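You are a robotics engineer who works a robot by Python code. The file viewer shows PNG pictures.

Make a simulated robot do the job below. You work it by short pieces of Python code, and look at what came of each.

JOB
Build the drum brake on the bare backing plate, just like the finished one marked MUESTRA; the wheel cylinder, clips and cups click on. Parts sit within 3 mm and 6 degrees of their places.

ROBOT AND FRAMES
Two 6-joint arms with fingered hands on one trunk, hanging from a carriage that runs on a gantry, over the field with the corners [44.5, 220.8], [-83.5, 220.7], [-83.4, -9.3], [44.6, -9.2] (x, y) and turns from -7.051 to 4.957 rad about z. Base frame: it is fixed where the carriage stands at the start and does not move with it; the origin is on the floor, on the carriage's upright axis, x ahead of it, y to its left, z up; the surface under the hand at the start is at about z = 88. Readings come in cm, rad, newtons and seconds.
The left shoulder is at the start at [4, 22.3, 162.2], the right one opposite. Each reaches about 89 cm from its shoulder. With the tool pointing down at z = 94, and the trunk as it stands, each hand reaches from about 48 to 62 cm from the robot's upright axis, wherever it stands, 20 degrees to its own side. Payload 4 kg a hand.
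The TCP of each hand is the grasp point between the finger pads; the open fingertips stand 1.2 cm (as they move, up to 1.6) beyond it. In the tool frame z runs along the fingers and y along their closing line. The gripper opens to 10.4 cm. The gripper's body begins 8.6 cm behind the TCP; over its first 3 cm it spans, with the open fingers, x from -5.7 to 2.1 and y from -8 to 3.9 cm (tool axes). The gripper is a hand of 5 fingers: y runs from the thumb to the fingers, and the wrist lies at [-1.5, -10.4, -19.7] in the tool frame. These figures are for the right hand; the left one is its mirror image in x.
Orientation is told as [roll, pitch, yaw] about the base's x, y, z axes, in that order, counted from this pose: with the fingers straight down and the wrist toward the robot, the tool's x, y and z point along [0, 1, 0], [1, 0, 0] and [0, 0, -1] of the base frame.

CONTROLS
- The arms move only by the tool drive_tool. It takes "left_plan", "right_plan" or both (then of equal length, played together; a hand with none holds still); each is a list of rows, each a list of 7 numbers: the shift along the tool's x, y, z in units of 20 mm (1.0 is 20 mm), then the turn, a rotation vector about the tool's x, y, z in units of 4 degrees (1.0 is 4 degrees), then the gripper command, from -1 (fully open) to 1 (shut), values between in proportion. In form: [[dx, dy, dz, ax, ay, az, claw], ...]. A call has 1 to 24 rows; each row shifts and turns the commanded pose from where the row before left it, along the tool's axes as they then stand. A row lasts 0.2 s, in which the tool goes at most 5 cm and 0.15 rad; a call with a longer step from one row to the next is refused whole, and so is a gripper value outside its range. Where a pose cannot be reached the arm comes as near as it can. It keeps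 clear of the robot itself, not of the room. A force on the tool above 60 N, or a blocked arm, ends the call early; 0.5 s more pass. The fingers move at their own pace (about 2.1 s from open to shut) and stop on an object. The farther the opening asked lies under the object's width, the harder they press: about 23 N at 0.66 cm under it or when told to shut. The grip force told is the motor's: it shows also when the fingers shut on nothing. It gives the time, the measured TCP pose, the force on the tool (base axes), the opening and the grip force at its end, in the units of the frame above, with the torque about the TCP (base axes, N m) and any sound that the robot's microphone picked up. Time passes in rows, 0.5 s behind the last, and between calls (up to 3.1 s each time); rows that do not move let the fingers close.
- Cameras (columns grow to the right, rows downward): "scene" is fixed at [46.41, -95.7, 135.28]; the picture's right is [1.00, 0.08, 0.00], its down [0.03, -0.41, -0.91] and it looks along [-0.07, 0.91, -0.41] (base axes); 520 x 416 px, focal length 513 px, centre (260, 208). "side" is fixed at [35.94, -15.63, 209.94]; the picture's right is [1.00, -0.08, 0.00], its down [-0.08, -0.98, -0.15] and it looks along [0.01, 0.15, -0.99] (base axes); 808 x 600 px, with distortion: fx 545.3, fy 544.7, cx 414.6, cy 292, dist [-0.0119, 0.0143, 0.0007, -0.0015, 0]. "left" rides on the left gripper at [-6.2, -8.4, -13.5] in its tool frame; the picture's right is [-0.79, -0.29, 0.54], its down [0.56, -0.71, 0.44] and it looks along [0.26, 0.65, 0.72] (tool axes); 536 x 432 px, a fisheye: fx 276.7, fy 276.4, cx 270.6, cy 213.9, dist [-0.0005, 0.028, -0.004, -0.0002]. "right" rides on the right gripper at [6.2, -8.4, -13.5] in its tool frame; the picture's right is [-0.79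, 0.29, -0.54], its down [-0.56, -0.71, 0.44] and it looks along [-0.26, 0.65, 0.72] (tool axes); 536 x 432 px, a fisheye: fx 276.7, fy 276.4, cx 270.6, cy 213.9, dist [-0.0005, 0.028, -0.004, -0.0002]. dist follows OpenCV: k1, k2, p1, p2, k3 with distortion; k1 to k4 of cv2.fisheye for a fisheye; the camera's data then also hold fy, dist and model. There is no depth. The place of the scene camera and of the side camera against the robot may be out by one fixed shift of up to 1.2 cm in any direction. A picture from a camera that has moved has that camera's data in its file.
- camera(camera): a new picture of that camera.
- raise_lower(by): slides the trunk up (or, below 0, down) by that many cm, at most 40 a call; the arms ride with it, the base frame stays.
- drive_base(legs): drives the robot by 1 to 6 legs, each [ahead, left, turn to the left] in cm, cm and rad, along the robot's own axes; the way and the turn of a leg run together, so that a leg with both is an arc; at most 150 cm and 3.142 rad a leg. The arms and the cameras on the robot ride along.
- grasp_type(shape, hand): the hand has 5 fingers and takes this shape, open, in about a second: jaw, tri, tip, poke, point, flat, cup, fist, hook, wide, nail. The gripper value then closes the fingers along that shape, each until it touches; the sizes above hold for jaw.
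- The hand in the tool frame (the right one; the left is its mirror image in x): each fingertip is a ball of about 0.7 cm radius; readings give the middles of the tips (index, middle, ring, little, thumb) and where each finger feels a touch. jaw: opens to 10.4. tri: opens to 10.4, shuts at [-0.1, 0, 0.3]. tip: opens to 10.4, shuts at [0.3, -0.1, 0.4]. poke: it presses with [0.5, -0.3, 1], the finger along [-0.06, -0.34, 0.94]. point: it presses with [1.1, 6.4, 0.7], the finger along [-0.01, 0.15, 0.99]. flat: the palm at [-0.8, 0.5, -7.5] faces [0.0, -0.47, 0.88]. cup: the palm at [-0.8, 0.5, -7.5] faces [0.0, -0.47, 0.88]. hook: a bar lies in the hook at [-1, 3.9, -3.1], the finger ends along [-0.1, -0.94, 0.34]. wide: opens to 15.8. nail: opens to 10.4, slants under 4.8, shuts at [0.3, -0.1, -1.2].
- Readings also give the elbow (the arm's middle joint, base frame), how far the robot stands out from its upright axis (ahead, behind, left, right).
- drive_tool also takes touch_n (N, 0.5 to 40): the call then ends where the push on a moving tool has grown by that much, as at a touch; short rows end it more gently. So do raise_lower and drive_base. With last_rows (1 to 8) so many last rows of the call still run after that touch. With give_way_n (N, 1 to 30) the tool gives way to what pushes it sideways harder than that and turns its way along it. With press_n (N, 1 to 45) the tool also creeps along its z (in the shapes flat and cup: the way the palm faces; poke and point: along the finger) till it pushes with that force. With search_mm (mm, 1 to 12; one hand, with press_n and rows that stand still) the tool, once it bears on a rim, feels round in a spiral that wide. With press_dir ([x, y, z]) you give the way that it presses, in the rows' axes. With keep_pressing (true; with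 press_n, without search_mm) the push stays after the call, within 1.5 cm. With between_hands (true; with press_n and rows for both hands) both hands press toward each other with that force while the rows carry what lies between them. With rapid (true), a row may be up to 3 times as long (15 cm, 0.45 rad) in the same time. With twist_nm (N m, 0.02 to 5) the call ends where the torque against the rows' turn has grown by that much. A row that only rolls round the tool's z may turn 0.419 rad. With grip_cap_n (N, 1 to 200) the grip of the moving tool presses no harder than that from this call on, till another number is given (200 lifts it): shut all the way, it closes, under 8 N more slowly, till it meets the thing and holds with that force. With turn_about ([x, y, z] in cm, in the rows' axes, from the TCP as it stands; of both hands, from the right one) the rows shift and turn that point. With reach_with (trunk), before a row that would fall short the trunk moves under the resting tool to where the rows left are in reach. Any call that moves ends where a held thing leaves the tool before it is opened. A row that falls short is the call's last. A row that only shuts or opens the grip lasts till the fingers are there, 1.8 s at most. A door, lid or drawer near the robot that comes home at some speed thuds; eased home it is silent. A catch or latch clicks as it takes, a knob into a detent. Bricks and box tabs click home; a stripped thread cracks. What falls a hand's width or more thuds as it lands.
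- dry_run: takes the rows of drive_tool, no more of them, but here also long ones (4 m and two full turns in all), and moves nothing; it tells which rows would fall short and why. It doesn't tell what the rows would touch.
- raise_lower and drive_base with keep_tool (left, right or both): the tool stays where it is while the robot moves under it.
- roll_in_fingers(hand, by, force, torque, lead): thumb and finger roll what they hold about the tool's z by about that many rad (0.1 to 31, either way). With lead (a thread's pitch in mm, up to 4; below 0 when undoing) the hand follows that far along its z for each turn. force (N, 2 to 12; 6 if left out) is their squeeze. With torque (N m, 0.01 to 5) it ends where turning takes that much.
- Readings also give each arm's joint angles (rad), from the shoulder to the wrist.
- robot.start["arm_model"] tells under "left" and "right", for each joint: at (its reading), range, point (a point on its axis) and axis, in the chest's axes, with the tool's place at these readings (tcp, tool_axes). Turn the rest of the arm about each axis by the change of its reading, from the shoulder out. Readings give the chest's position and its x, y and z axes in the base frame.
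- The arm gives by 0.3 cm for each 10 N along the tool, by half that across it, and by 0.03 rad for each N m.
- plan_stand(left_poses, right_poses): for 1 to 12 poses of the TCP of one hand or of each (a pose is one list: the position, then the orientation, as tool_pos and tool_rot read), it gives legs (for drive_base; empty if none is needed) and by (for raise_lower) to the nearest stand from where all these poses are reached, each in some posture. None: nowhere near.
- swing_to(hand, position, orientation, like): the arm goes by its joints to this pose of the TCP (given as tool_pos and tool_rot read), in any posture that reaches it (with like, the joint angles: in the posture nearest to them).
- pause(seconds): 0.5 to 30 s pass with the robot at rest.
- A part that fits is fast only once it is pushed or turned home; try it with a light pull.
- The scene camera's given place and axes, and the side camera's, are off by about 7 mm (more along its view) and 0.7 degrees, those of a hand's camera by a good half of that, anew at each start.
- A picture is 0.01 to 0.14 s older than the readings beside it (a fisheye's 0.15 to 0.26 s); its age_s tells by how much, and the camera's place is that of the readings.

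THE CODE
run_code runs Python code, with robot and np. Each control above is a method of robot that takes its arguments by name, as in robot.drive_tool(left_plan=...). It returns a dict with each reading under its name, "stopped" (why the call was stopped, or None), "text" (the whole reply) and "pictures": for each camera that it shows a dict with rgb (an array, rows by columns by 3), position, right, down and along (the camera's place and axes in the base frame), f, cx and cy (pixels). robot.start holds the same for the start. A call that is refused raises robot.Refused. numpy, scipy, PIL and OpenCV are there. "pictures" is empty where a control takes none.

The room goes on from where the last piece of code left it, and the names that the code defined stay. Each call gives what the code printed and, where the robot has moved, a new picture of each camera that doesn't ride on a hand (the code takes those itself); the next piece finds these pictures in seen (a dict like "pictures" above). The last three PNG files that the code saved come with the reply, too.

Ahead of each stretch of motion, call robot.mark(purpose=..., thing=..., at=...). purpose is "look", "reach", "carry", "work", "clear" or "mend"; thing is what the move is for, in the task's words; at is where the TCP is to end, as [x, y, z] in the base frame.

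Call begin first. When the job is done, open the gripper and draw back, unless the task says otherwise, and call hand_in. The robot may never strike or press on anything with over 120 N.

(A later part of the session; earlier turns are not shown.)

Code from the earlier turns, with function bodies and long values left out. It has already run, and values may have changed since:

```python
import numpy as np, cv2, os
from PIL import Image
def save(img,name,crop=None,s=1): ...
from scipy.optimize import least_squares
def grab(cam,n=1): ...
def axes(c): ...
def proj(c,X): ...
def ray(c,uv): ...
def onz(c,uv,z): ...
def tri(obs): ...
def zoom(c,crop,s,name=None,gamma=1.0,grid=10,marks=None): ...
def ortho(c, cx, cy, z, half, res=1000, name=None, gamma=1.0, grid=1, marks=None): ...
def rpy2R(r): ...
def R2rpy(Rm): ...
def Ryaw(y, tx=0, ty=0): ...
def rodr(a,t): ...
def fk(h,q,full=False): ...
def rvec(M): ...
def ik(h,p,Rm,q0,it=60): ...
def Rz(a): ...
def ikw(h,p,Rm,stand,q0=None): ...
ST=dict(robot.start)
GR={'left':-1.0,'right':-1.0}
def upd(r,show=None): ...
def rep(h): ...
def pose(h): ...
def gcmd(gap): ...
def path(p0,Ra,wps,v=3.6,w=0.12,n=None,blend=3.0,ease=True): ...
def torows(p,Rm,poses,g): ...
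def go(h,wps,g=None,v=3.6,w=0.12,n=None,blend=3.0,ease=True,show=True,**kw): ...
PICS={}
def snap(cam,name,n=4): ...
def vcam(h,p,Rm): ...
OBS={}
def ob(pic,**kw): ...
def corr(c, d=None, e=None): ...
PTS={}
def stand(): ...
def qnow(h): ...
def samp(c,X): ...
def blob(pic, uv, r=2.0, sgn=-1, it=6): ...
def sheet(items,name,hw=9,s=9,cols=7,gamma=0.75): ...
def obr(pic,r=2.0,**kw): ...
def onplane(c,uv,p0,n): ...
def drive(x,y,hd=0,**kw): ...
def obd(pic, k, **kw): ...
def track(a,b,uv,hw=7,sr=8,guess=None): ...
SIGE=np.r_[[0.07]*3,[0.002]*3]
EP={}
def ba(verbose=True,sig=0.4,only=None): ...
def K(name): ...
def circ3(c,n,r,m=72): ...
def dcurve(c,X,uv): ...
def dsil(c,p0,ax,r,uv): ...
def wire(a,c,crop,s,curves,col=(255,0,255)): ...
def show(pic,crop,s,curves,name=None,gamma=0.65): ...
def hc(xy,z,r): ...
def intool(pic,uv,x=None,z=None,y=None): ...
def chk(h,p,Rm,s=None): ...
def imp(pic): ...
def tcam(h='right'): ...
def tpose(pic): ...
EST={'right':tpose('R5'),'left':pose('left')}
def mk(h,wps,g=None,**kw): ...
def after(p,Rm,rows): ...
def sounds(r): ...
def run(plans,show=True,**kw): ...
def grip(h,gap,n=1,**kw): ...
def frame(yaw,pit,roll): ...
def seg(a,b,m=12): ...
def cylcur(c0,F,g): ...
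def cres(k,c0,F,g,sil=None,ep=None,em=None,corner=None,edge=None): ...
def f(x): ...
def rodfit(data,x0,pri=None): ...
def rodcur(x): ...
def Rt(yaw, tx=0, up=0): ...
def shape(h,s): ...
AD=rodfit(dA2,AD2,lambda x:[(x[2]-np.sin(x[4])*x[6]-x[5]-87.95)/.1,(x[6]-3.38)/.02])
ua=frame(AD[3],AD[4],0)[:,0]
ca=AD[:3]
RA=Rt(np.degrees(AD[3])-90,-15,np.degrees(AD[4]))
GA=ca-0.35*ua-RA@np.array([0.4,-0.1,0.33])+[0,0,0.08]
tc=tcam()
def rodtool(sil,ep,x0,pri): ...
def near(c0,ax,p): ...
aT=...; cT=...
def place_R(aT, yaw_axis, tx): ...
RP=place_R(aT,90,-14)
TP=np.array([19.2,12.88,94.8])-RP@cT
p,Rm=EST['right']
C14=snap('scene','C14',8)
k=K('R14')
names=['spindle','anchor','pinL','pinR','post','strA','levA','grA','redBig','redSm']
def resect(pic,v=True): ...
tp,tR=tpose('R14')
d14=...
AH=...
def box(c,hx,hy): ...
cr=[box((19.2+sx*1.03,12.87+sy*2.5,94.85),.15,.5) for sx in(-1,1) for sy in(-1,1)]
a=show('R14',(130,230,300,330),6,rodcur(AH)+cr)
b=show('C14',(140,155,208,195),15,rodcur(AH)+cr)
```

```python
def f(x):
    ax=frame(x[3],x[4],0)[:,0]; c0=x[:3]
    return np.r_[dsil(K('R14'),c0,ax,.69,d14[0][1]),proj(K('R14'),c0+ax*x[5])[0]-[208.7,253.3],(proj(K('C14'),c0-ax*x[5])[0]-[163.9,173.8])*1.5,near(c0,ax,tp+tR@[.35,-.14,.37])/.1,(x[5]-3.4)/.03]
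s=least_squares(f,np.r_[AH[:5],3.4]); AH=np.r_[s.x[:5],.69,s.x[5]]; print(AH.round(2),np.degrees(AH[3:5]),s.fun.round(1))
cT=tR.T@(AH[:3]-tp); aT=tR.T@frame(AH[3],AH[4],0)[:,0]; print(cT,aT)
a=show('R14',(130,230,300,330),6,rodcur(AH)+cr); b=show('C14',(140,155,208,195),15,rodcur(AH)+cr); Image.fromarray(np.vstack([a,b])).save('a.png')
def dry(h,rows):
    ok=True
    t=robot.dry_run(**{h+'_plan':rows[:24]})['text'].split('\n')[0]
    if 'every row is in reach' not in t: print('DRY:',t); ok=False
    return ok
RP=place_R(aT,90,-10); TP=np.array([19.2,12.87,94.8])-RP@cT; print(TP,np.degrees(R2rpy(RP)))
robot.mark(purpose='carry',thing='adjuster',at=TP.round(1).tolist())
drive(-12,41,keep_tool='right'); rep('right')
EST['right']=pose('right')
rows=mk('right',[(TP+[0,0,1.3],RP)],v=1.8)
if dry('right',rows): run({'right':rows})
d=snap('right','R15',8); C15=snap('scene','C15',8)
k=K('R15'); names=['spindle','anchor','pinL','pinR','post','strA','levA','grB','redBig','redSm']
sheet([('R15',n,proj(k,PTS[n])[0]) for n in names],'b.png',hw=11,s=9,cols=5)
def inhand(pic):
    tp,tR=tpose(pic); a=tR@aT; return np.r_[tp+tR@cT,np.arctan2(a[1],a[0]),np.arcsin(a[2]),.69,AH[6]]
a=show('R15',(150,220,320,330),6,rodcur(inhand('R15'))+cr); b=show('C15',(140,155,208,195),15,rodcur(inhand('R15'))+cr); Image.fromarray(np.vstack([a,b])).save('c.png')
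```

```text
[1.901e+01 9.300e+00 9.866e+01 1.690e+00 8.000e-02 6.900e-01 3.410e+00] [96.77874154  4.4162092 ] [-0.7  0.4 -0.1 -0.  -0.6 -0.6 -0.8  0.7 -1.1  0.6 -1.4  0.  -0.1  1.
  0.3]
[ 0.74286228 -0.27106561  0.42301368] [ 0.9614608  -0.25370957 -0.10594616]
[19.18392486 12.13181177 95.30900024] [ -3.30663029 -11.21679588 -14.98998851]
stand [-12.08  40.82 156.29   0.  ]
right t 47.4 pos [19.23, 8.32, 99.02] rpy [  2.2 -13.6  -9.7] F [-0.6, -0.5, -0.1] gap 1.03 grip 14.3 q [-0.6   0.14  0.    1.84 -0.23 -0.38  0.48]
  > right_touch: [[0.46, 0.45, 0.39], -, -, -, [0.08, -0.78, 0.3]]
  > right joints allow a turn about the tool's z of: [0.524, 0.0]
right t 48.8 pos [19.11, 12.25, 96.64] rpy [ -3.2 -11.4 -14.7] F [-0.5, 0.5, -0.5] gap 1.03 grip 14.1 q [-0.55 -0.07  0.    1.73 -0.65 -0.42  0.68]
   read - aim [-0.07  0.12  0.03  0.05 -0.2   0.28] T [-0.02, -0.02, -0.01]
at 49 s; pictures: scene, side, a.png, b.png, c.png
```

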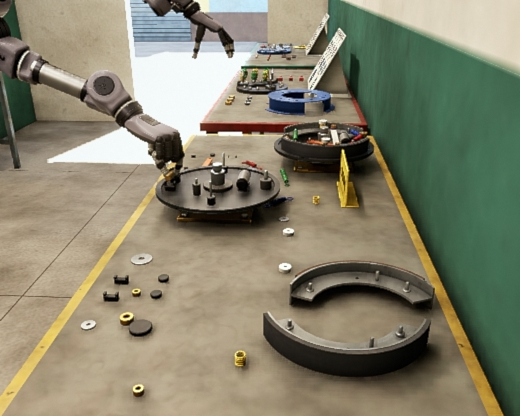

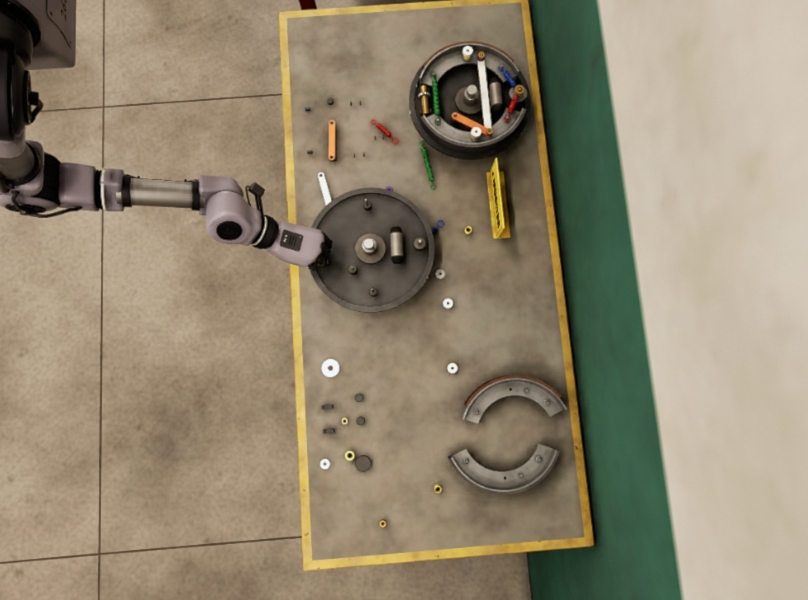

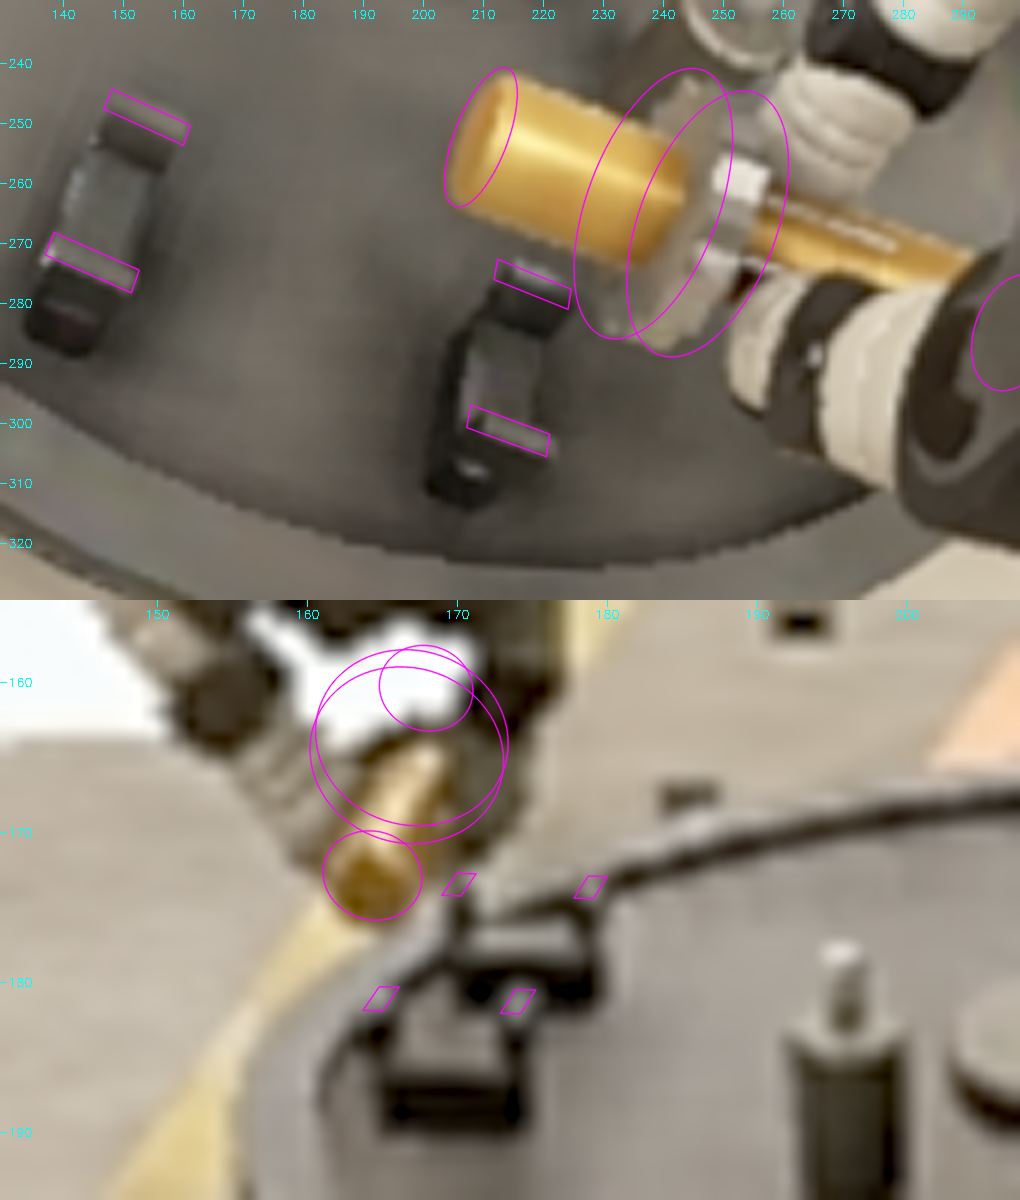

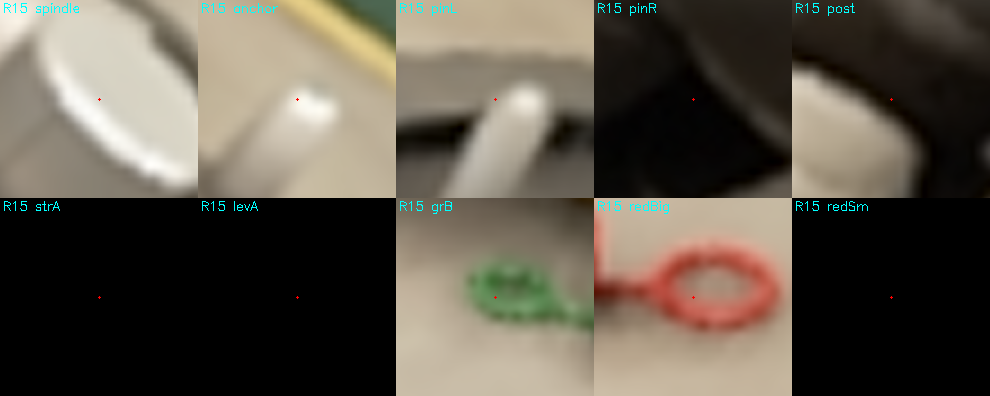

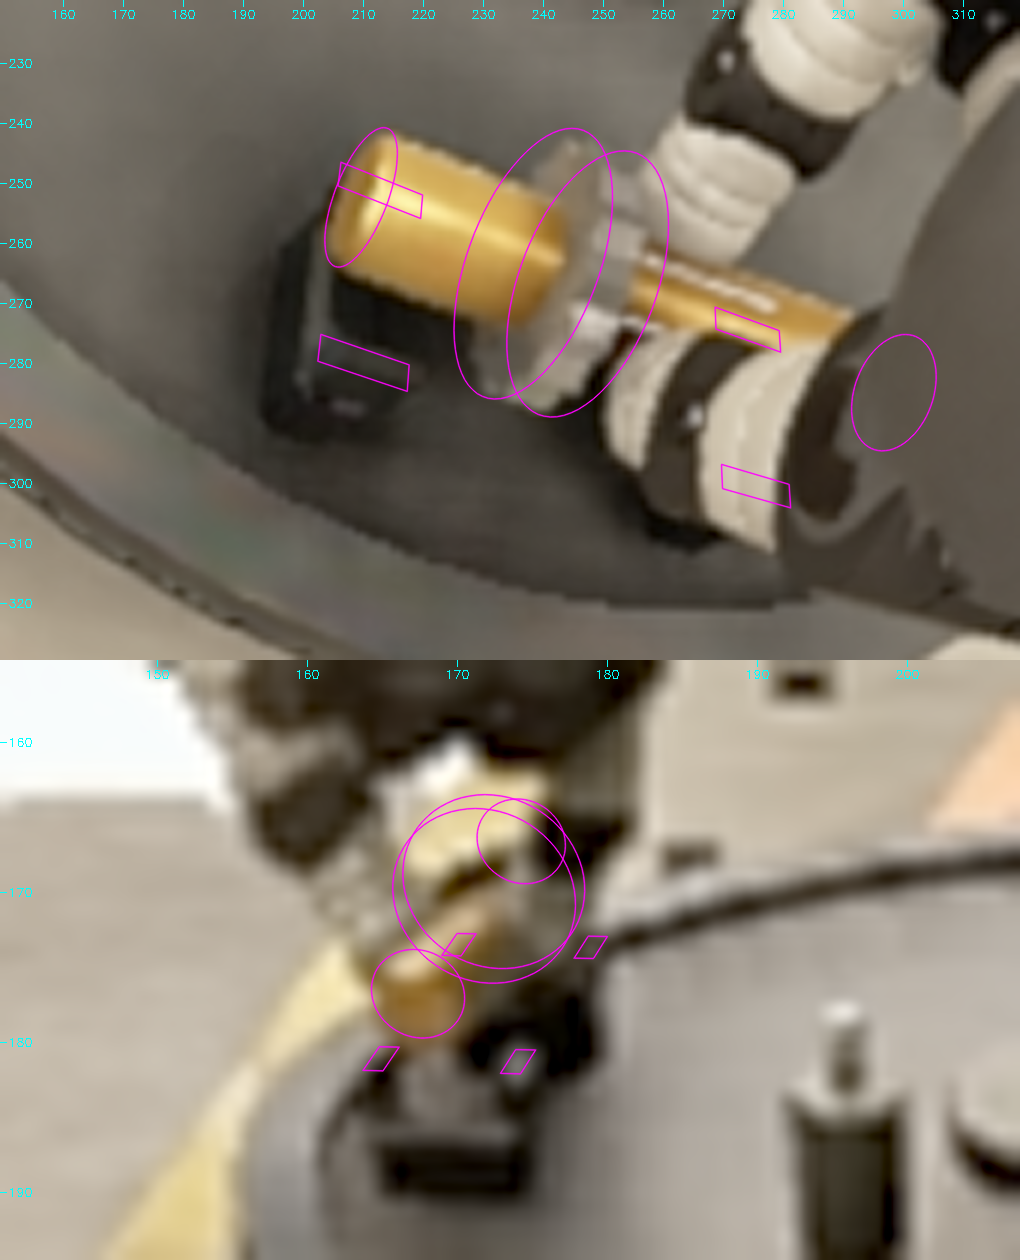

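```python
obd('R15',k,anchor=(21,3),pinL=(30,-1),grB=(15,-7),redBig=(21,-7),spindle=(25,6))
resect('R15')
def f(x):
    a=frame(x[3],x[4],0)[:,0]; c=x[:3]; o=[]
    for R_,C_,uv in(('R14','C14',[163.9,173.8]),('R15','C15',[167.3,177.6])):
        tp,tR=tpose(R_); c0=tp+tR@c; ax=tR@a
        o+=list(dsil(K(R_),c0,ax,.67,d14[0][1]))+list(proj(K(R_),c0+ax*x[5])[0]-[208.7,253.3])+list((proj(K(C_),c0-ax*x[5])[0]-uv)*2)
    return np.r_[o,near(c,a,[.3,-.15,.37])/.15,(x[5]-3.4)/.03]
s=least_squares(f,np.r_[cT,-.25,-.1,3.4]); cT=s.x[:3]; aT=frame(s.x[3],s.x[4],0)[:,0]; print(cT.round(2),aT.round(3),s.fun.round(1))
h=inhand('R15'); print(h[:3].round(2),np.degrees(h[3:5]))
a=show('R15',(150,220,320,330),6,rodcur(h)+cr); b=show('C15',(140,155,208,195),15,rodcur(h)+cr); Image.fromarray(np.vstack([a,b])).save('c.png')
```

```text
R15 [-0.18 -0.02 -0.03] [ 0.02 -0.09 -0.17] {'spindle': 0.3, 'anchor': 0.1, 'pinL': 0.2, 'redBig': 0.3, 'grB': 0.4}
[ 0.69 -0.21  0.53] [ 0.965 -0.247 -0.086] [-0.1  0.9  0.3  0.3 -0.2 -0.2 -0.4  0.7 -1.   1.  -1.3 -0.1  0.9  0.3
  0.3 -0.2 -0.2 -0.4  0.7 -1.   0.7 -1.  -0.2 -0.2 -1.3  0.6]
[19.12 12.95 96.05] [89.63664941 -1.02019917]
at 49 s; pictures: c.png
```

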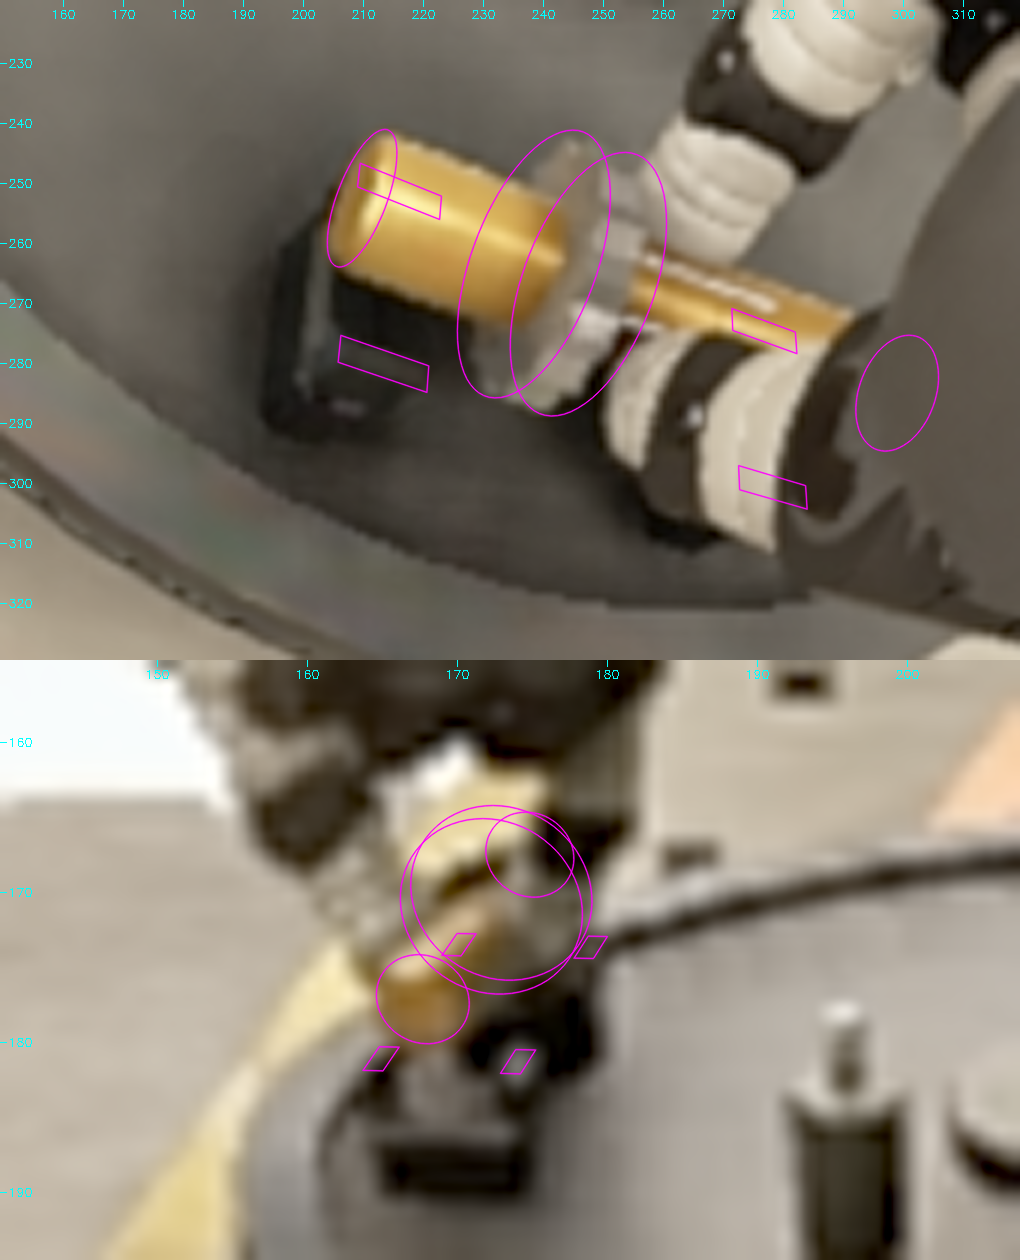

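```python
tp,tR=tpose('R15'); EST['right']=(tp,tR)
p1=tp+[0.12,-0.08,-0.4]
rows=mk('right',[(p1,tR)],n=2,ease=False)+torows(p1,tR,[(p1-[0,0,0.15*i],tR) for i in range(1,9)],GR['right'])
r=run({'right':rows},touch_n=2.5)
d=snap('right','R16',6); C16=snap('scene','C16',6); EP['R16']=EP['R15'].copy()
h=inhand('R16'); print(h[:3].round(2))
a=show('R16',(150,220,320,330),6,rodcur(h)+cr); b=show('C16',(140,155,208,195),15,rodcur(h)+cr); Image.fromarray(np.vstack([a,b])).save('c.png')
```

```text
STOPPED: stopped in row 8 (right hand): the force on the tool changed by as much as was asked; the commanded pose now lies on the row's line, as far along as the tool got
  > right_touch: [[0.54, 0.43, 0.4], -, -, -, [0.06, -0.79, 0.25]]
  > right joints allow a turn about the tool's z of: [0.698, 0.0]
  > stopped in row 8 (right hand): the force on the tool changed by as much as was asked; the commanded pose now lies on the row's line, as far along as the tool got
right t 50.8 pos [19.28, 12.12, 95.7] rpy [ -3.1 -11.3 -14.8] F [-0.5, 0.6, -0.5] gap 1.04 grip 14.8 q [-0.53 -0.06  0.    1.68 -0.69 -0.4   0.73]
   read - aim [ 0.12 -0.09  0.65  0.18 -0.08 -0.08] T [0.05, 0.01, 0.02]
[19.21 12.88 95.08]
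at 51 s; pictures: scene, side, c.png
```

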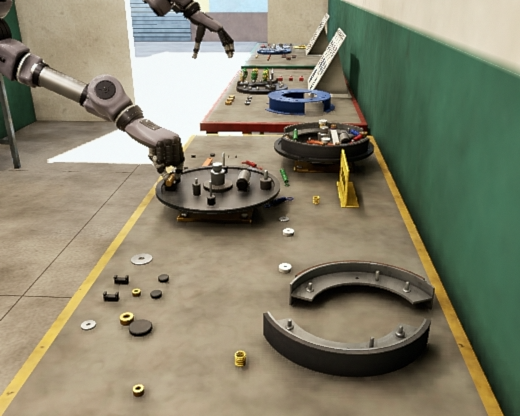

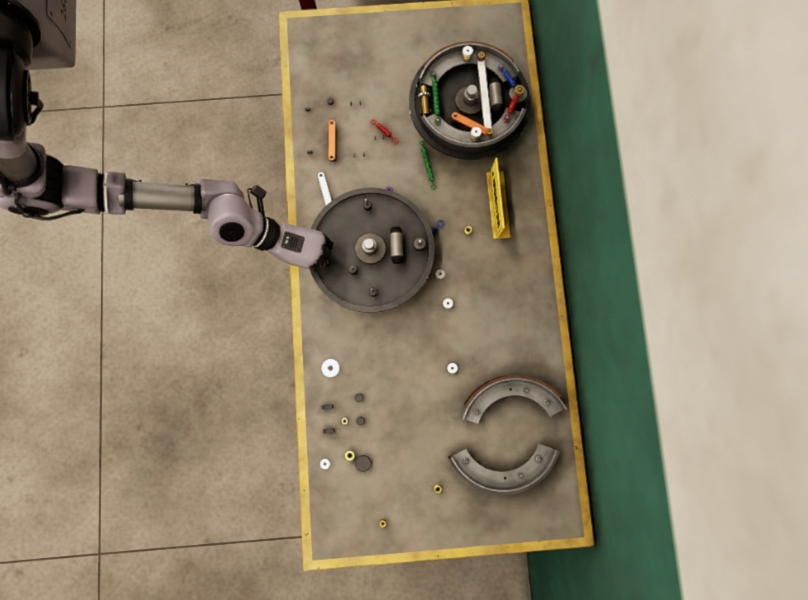

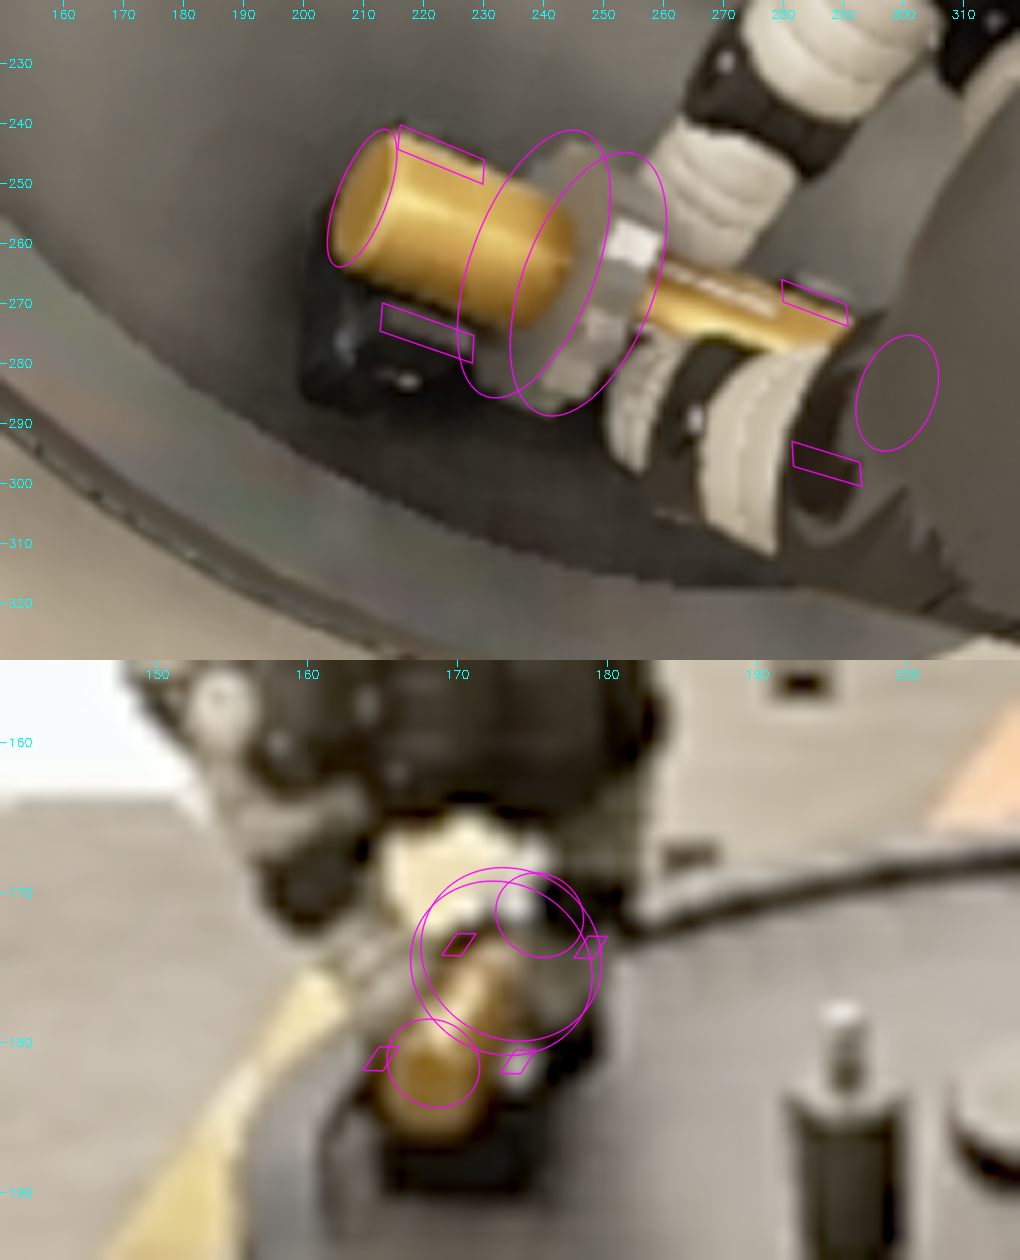

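```python
p,Rm=EST['right']; p1=p+[0.02,0,-0.2]
rows=mk('right',[(p1,Rm)],n=2,ease=False)
run({'right':rows},show=False)
robot.mark(purpose='clear',thing='adjuster',at=[19,11,103])
rows=[[0,0,0,0,0,0,gcmd(2.3)]]+torows(p1,Rm,path(p1,Rm,[(p1+[-0.3,0,3],Rm),((19,10.5,103),Rt(0,-5))],v=2.6),gcmd(2.3))
run({'right':rows})
d=snap('right','R17',6); C17=snap('scene','C17',6)
k=K('R17'); names=['spindle','anchor','pinL','pinR','post','strA','levA','grB','redBig','redSm']
sheet([('R17',n,proj(k,PTS[n])[0]) for n in names],'b.png',hw=11,s=9,cols=5)
h=np.r_[19.2,12.87,94.8,np.pi/2,0,.69,3.41]
a=show('R17',(100,215,270,325),6,rodcur(h)+cr); b=show('C17',(140,155,208,195),15,rodcur(h)+cr); Image.fromarray(np.vstack([a,b])).save('c.png')
```

```text
> right_touch: [[0.5, 0.36, 0.43], -, -, -, [0.1, -0.84, 0.29]]
  > right joints allow a turn about the tool's z of: [0.698, 0.0]
  > right joints allow a turn about the tool's z of: [0.873, -2.269]
right t 54.1 pos [19.12, 10.66, 102.98] rpy [-0.1 -5.2 -0.3] F [0.4, 0.1, 0.1] gap 2.45 grip 0.1 q [-0.58  0.14  0.    2.09  0.04 -0.78  0.11]
   read - aim [ 0.12  0.16 -0.02 -0.06 -0.16 -0.29] T [0.02, -0.03, 0.04]
at 54 s; pictures: scene, side, b.png, c.png
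```

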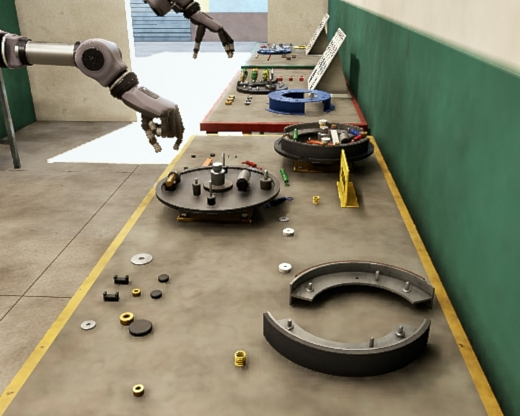

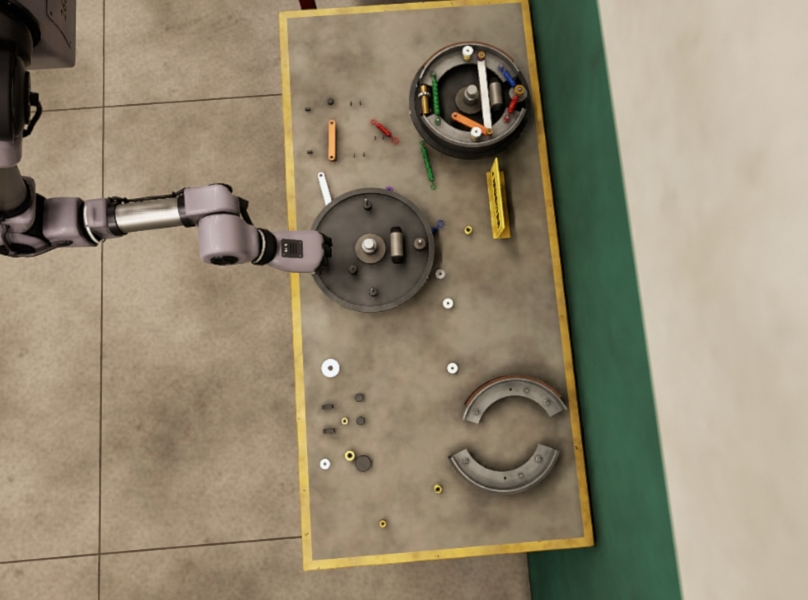

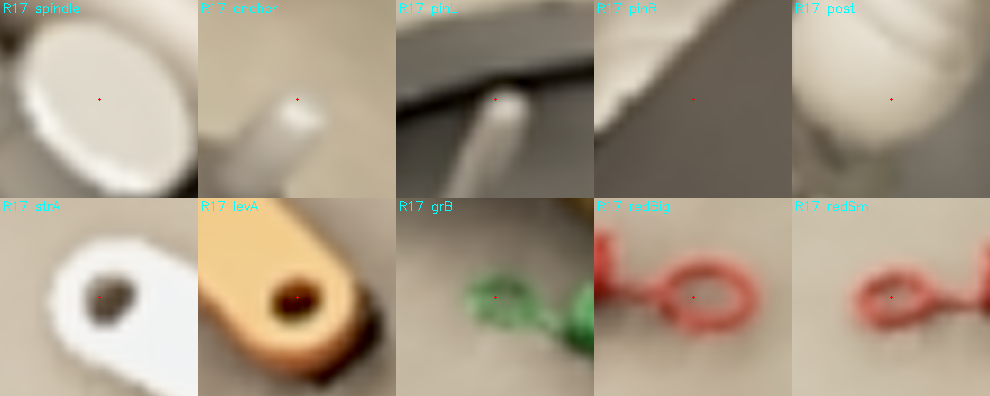

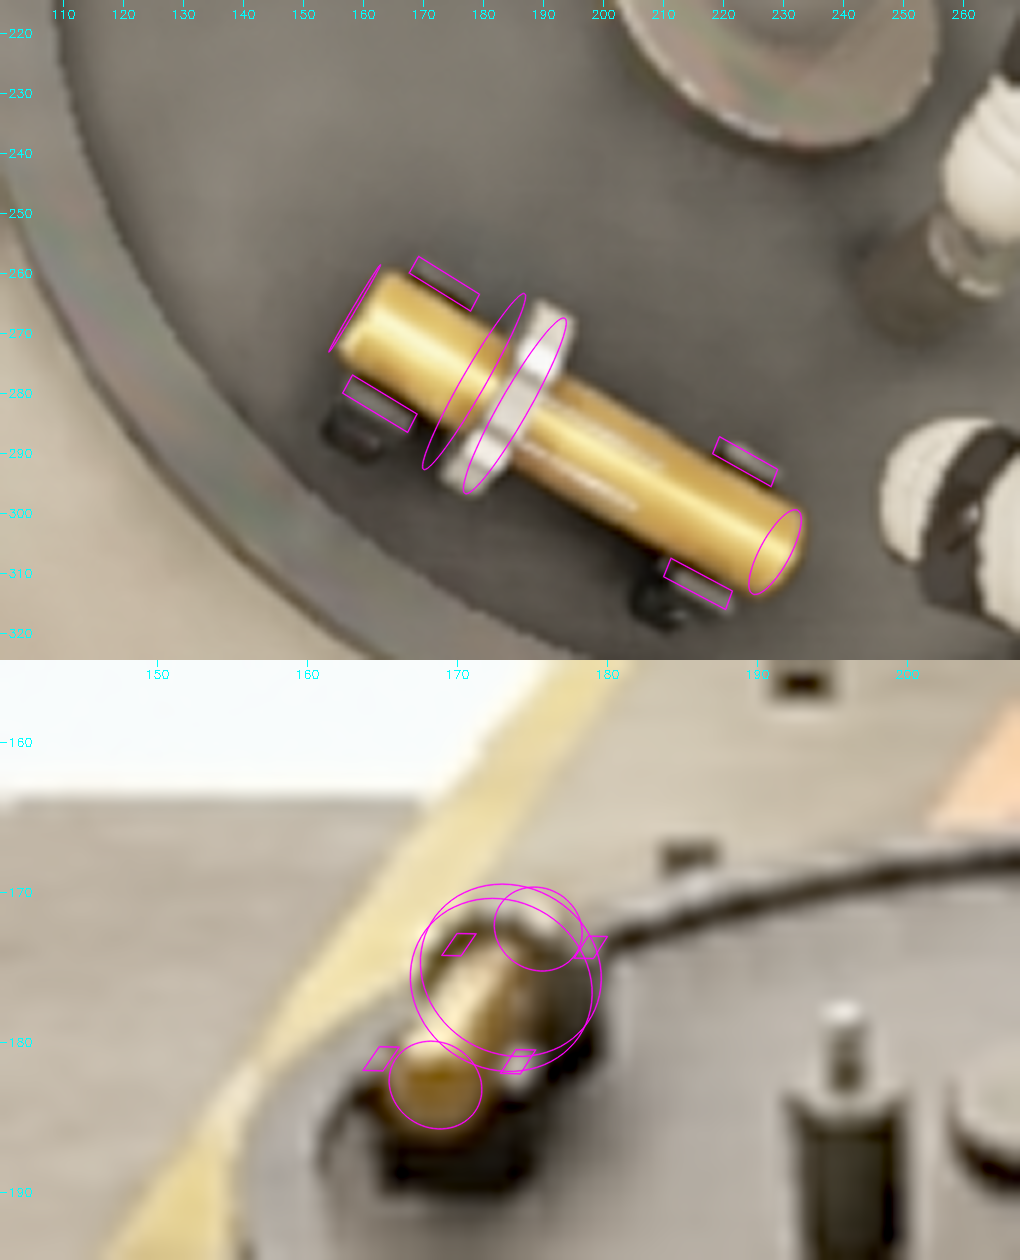

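```python
obd('R17',k,spindle=(9,7),anchor=(5,12),pinL=(13,3),strA=(11,3),levA=(-1,6),grB=(8,3),redBig=(14,0),redSm=(4,2))
resect('R17')
S17=snap('side','S17',12); C17=snap('scene','C17',12)
a=np.vstack([ortho(K('S17'),56,-30,89.8,13.5,1080,None,0.7)]); Image.fromarray(a).save('a.png')
a=ortho(K('S17'),54.65,46,94.6,14.5,1080,None,0.6); Image.fromarray(a).save('b.png')
for n,a,b in [('rd strutpin',(526,389.5),(377,270.3)),('rd top post',(547,401.5),(407,281)),('rd low post',(476,411.3),(309.7,282)),('dk strutpin',(520.6,475.3),(371.8,337.7)),('dk top post',(538,458.3),(400.3,325.7)),('dk low post',(465.6,460.3),(289.5,319))]:
    print(n,tri([(K('S17'),a),(K('C17'),b)]))
print(PTS['rd_hole'])
```

```text
R17 [-0.07 -0.04 -0.02] [ 0.07 -0.04 -0.07] {'spindle': 0.0, 'anchor': 0.7, 'pinL': 0.5, 'redBig': 0.8, 'redSm': 0.3, 'grB': 0.1, 'levA': 1.0, 'strA': 0.4}
rd strutpin (array([ 60.88489206, -20.3772422 ,  91.68166815]), [array([ 0., -0.]), array([-0.,  0.])])
rd top post (array([ 65.1792305 , -23.27536781,  91.58461208]), [array([0.2, 0. ]), array([-0.2,  0. ])])
rd low post (array([ 49.76860157, -24.1193147 ,  91.30960046]), [array([ 0.1, -0. ]), array([-0.2,  0. ])])
dk strutpin (array([ 57.83791   , -38.0176745 ,  91.56691101]), [array([-0.1,  0. ]), array([ 0.1, -0. ])])
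dk top post (array([ 62.03980124, -34.90762316,  91.40476354]), [array([0.5, 0. ]), array([-0.7,  0.1])])
dk low post (array([ 46.67757544, -34.08094213,  91.21226265]), [array([ 0.4, -0. ]), array([-0.6,  0. ])])
[ 57.72542495 -20.02694701  89.97866311]
at 54 s; pictures: a.png, b.png
```

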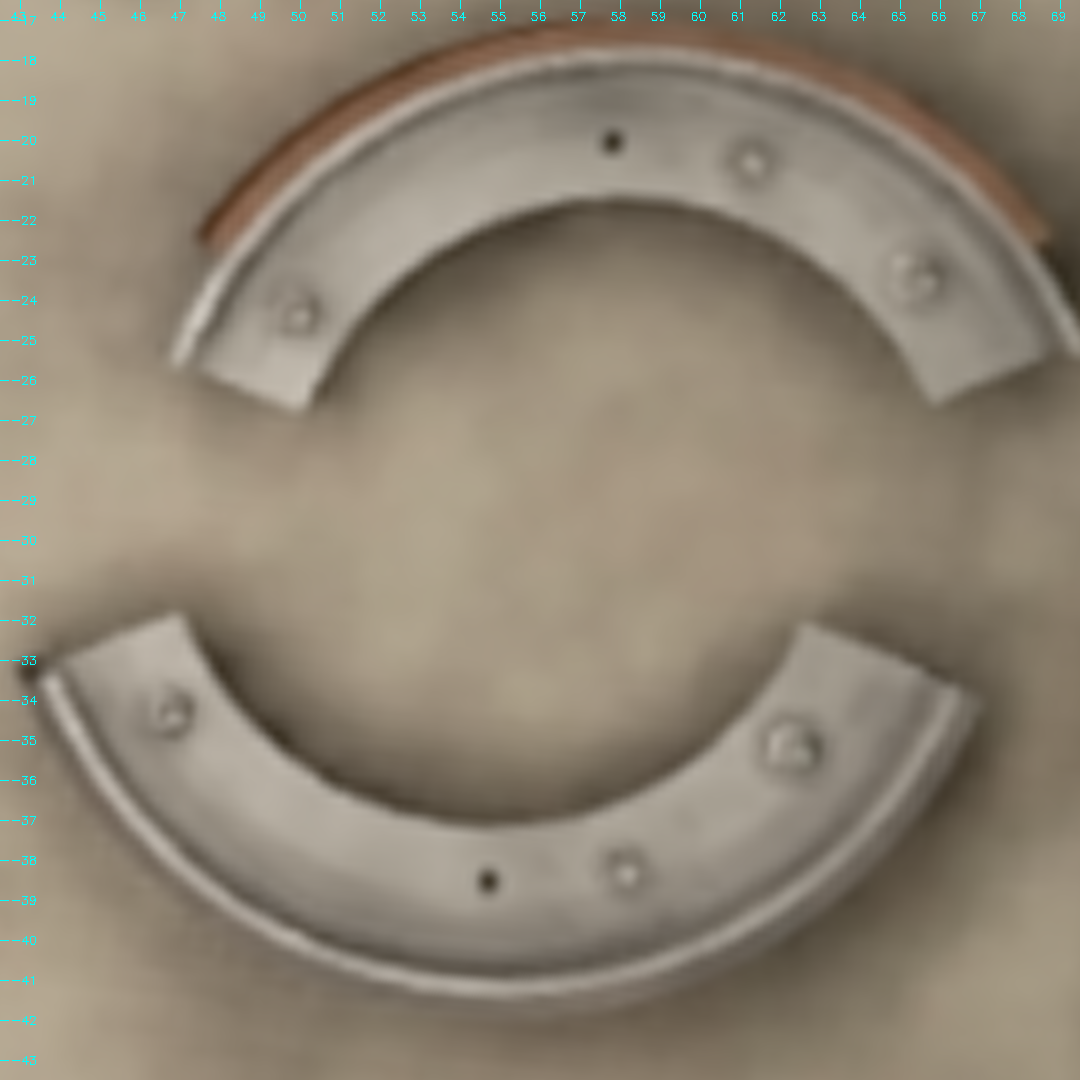

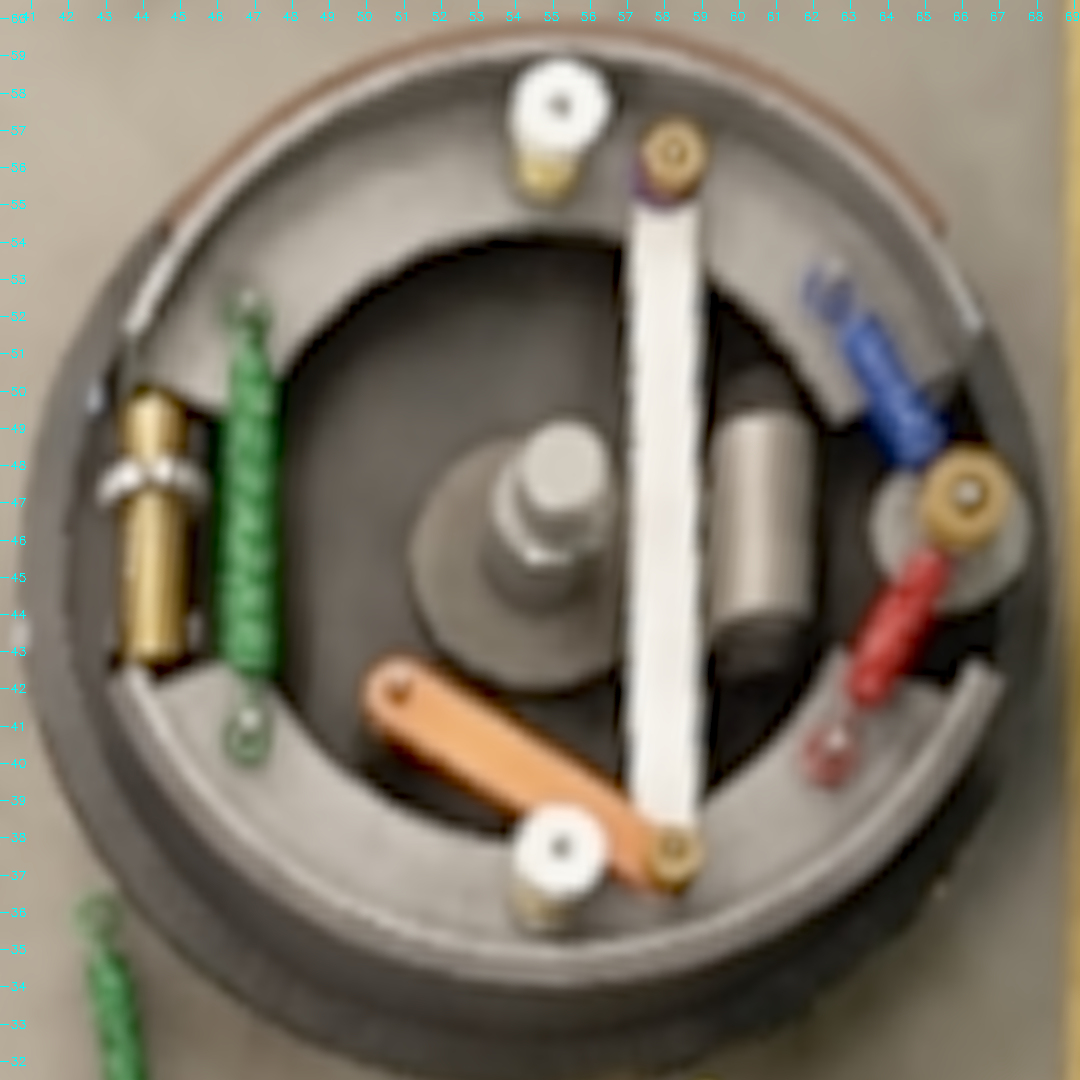

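```python
SH=dict(ri=8.4,r1=11.6,r2=11.95,r3=12.55,h=3.6,w0=1.45,w1=1.85,a0=20,hole=9.77)
def arc(r,z,a0,a1,m=50): t=np.radians(np.linspace(a0,a1,m)); return np.stack([r*np.cos(t),r*np.sin(t),np.full(m,z)],1)
def shoe_local(sg):
    s=SH; a0=s['a0']; a1=180-a0; cur=[arc(s['ri'],s['w1'],a0,a1),arc(s['r1'],s['w1'],a0,a1),arc(s['r1'],s['h'],a0,a1),arc(s['r3'],s['h'],a0+(0 if sg<0 else 14),a1-(0 if sg<0 else 14)),arc(s['r3'],0,a0+(0 if sg<0 else 14),a1-(0 if sg<0 else 14))]
    for a in(a0,a1):
        u=np.array([np.cos(np.radians(a)),np.sin(np.radians(a)),0]); P=lambda r,z:u*r+[0,0,z]
        cur.append(np.array([P(s['r1'],s['w1']),P(s['ri'],s['w1']),P(s['ri'],s['w0']),P(s['r1'],s['w0']),P(s['r1'],0),P(s['r2'],0),P(s['r2'],s['h']),P(s['r1'],s['h']),P(s['r1'],s['w1'])]))
    cur.append(hc((0,s['hole']),s['w1'],0.3))
    return [c*[1,sg,1] for c in cur]
def shoecur(hole,yaw,z0,sg,Rm=None):
    Rm=Rz(np.radians(yaw)) if Rm is None else Rm; return [(c-[0,sg*SH['hole'],0])@Rm.T+[hole[0],hole[1],z0] for c in shoe_local(sg)]
cur=shoecur((57.76,-20.03),0.7,88.0,1)+shoecur((54.7,-38.5),-0.9,88.0,-1)
show('C17',(255,250,445,385),5.8,cur,'a.png'); show('R4',(275,335,415,432),7,cur,'b.png'); show('R2',(230,150,330,310),6.5,cur,'c.png')
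```

```text
at 54 s; pictures: a.png, b.png, c.png
```

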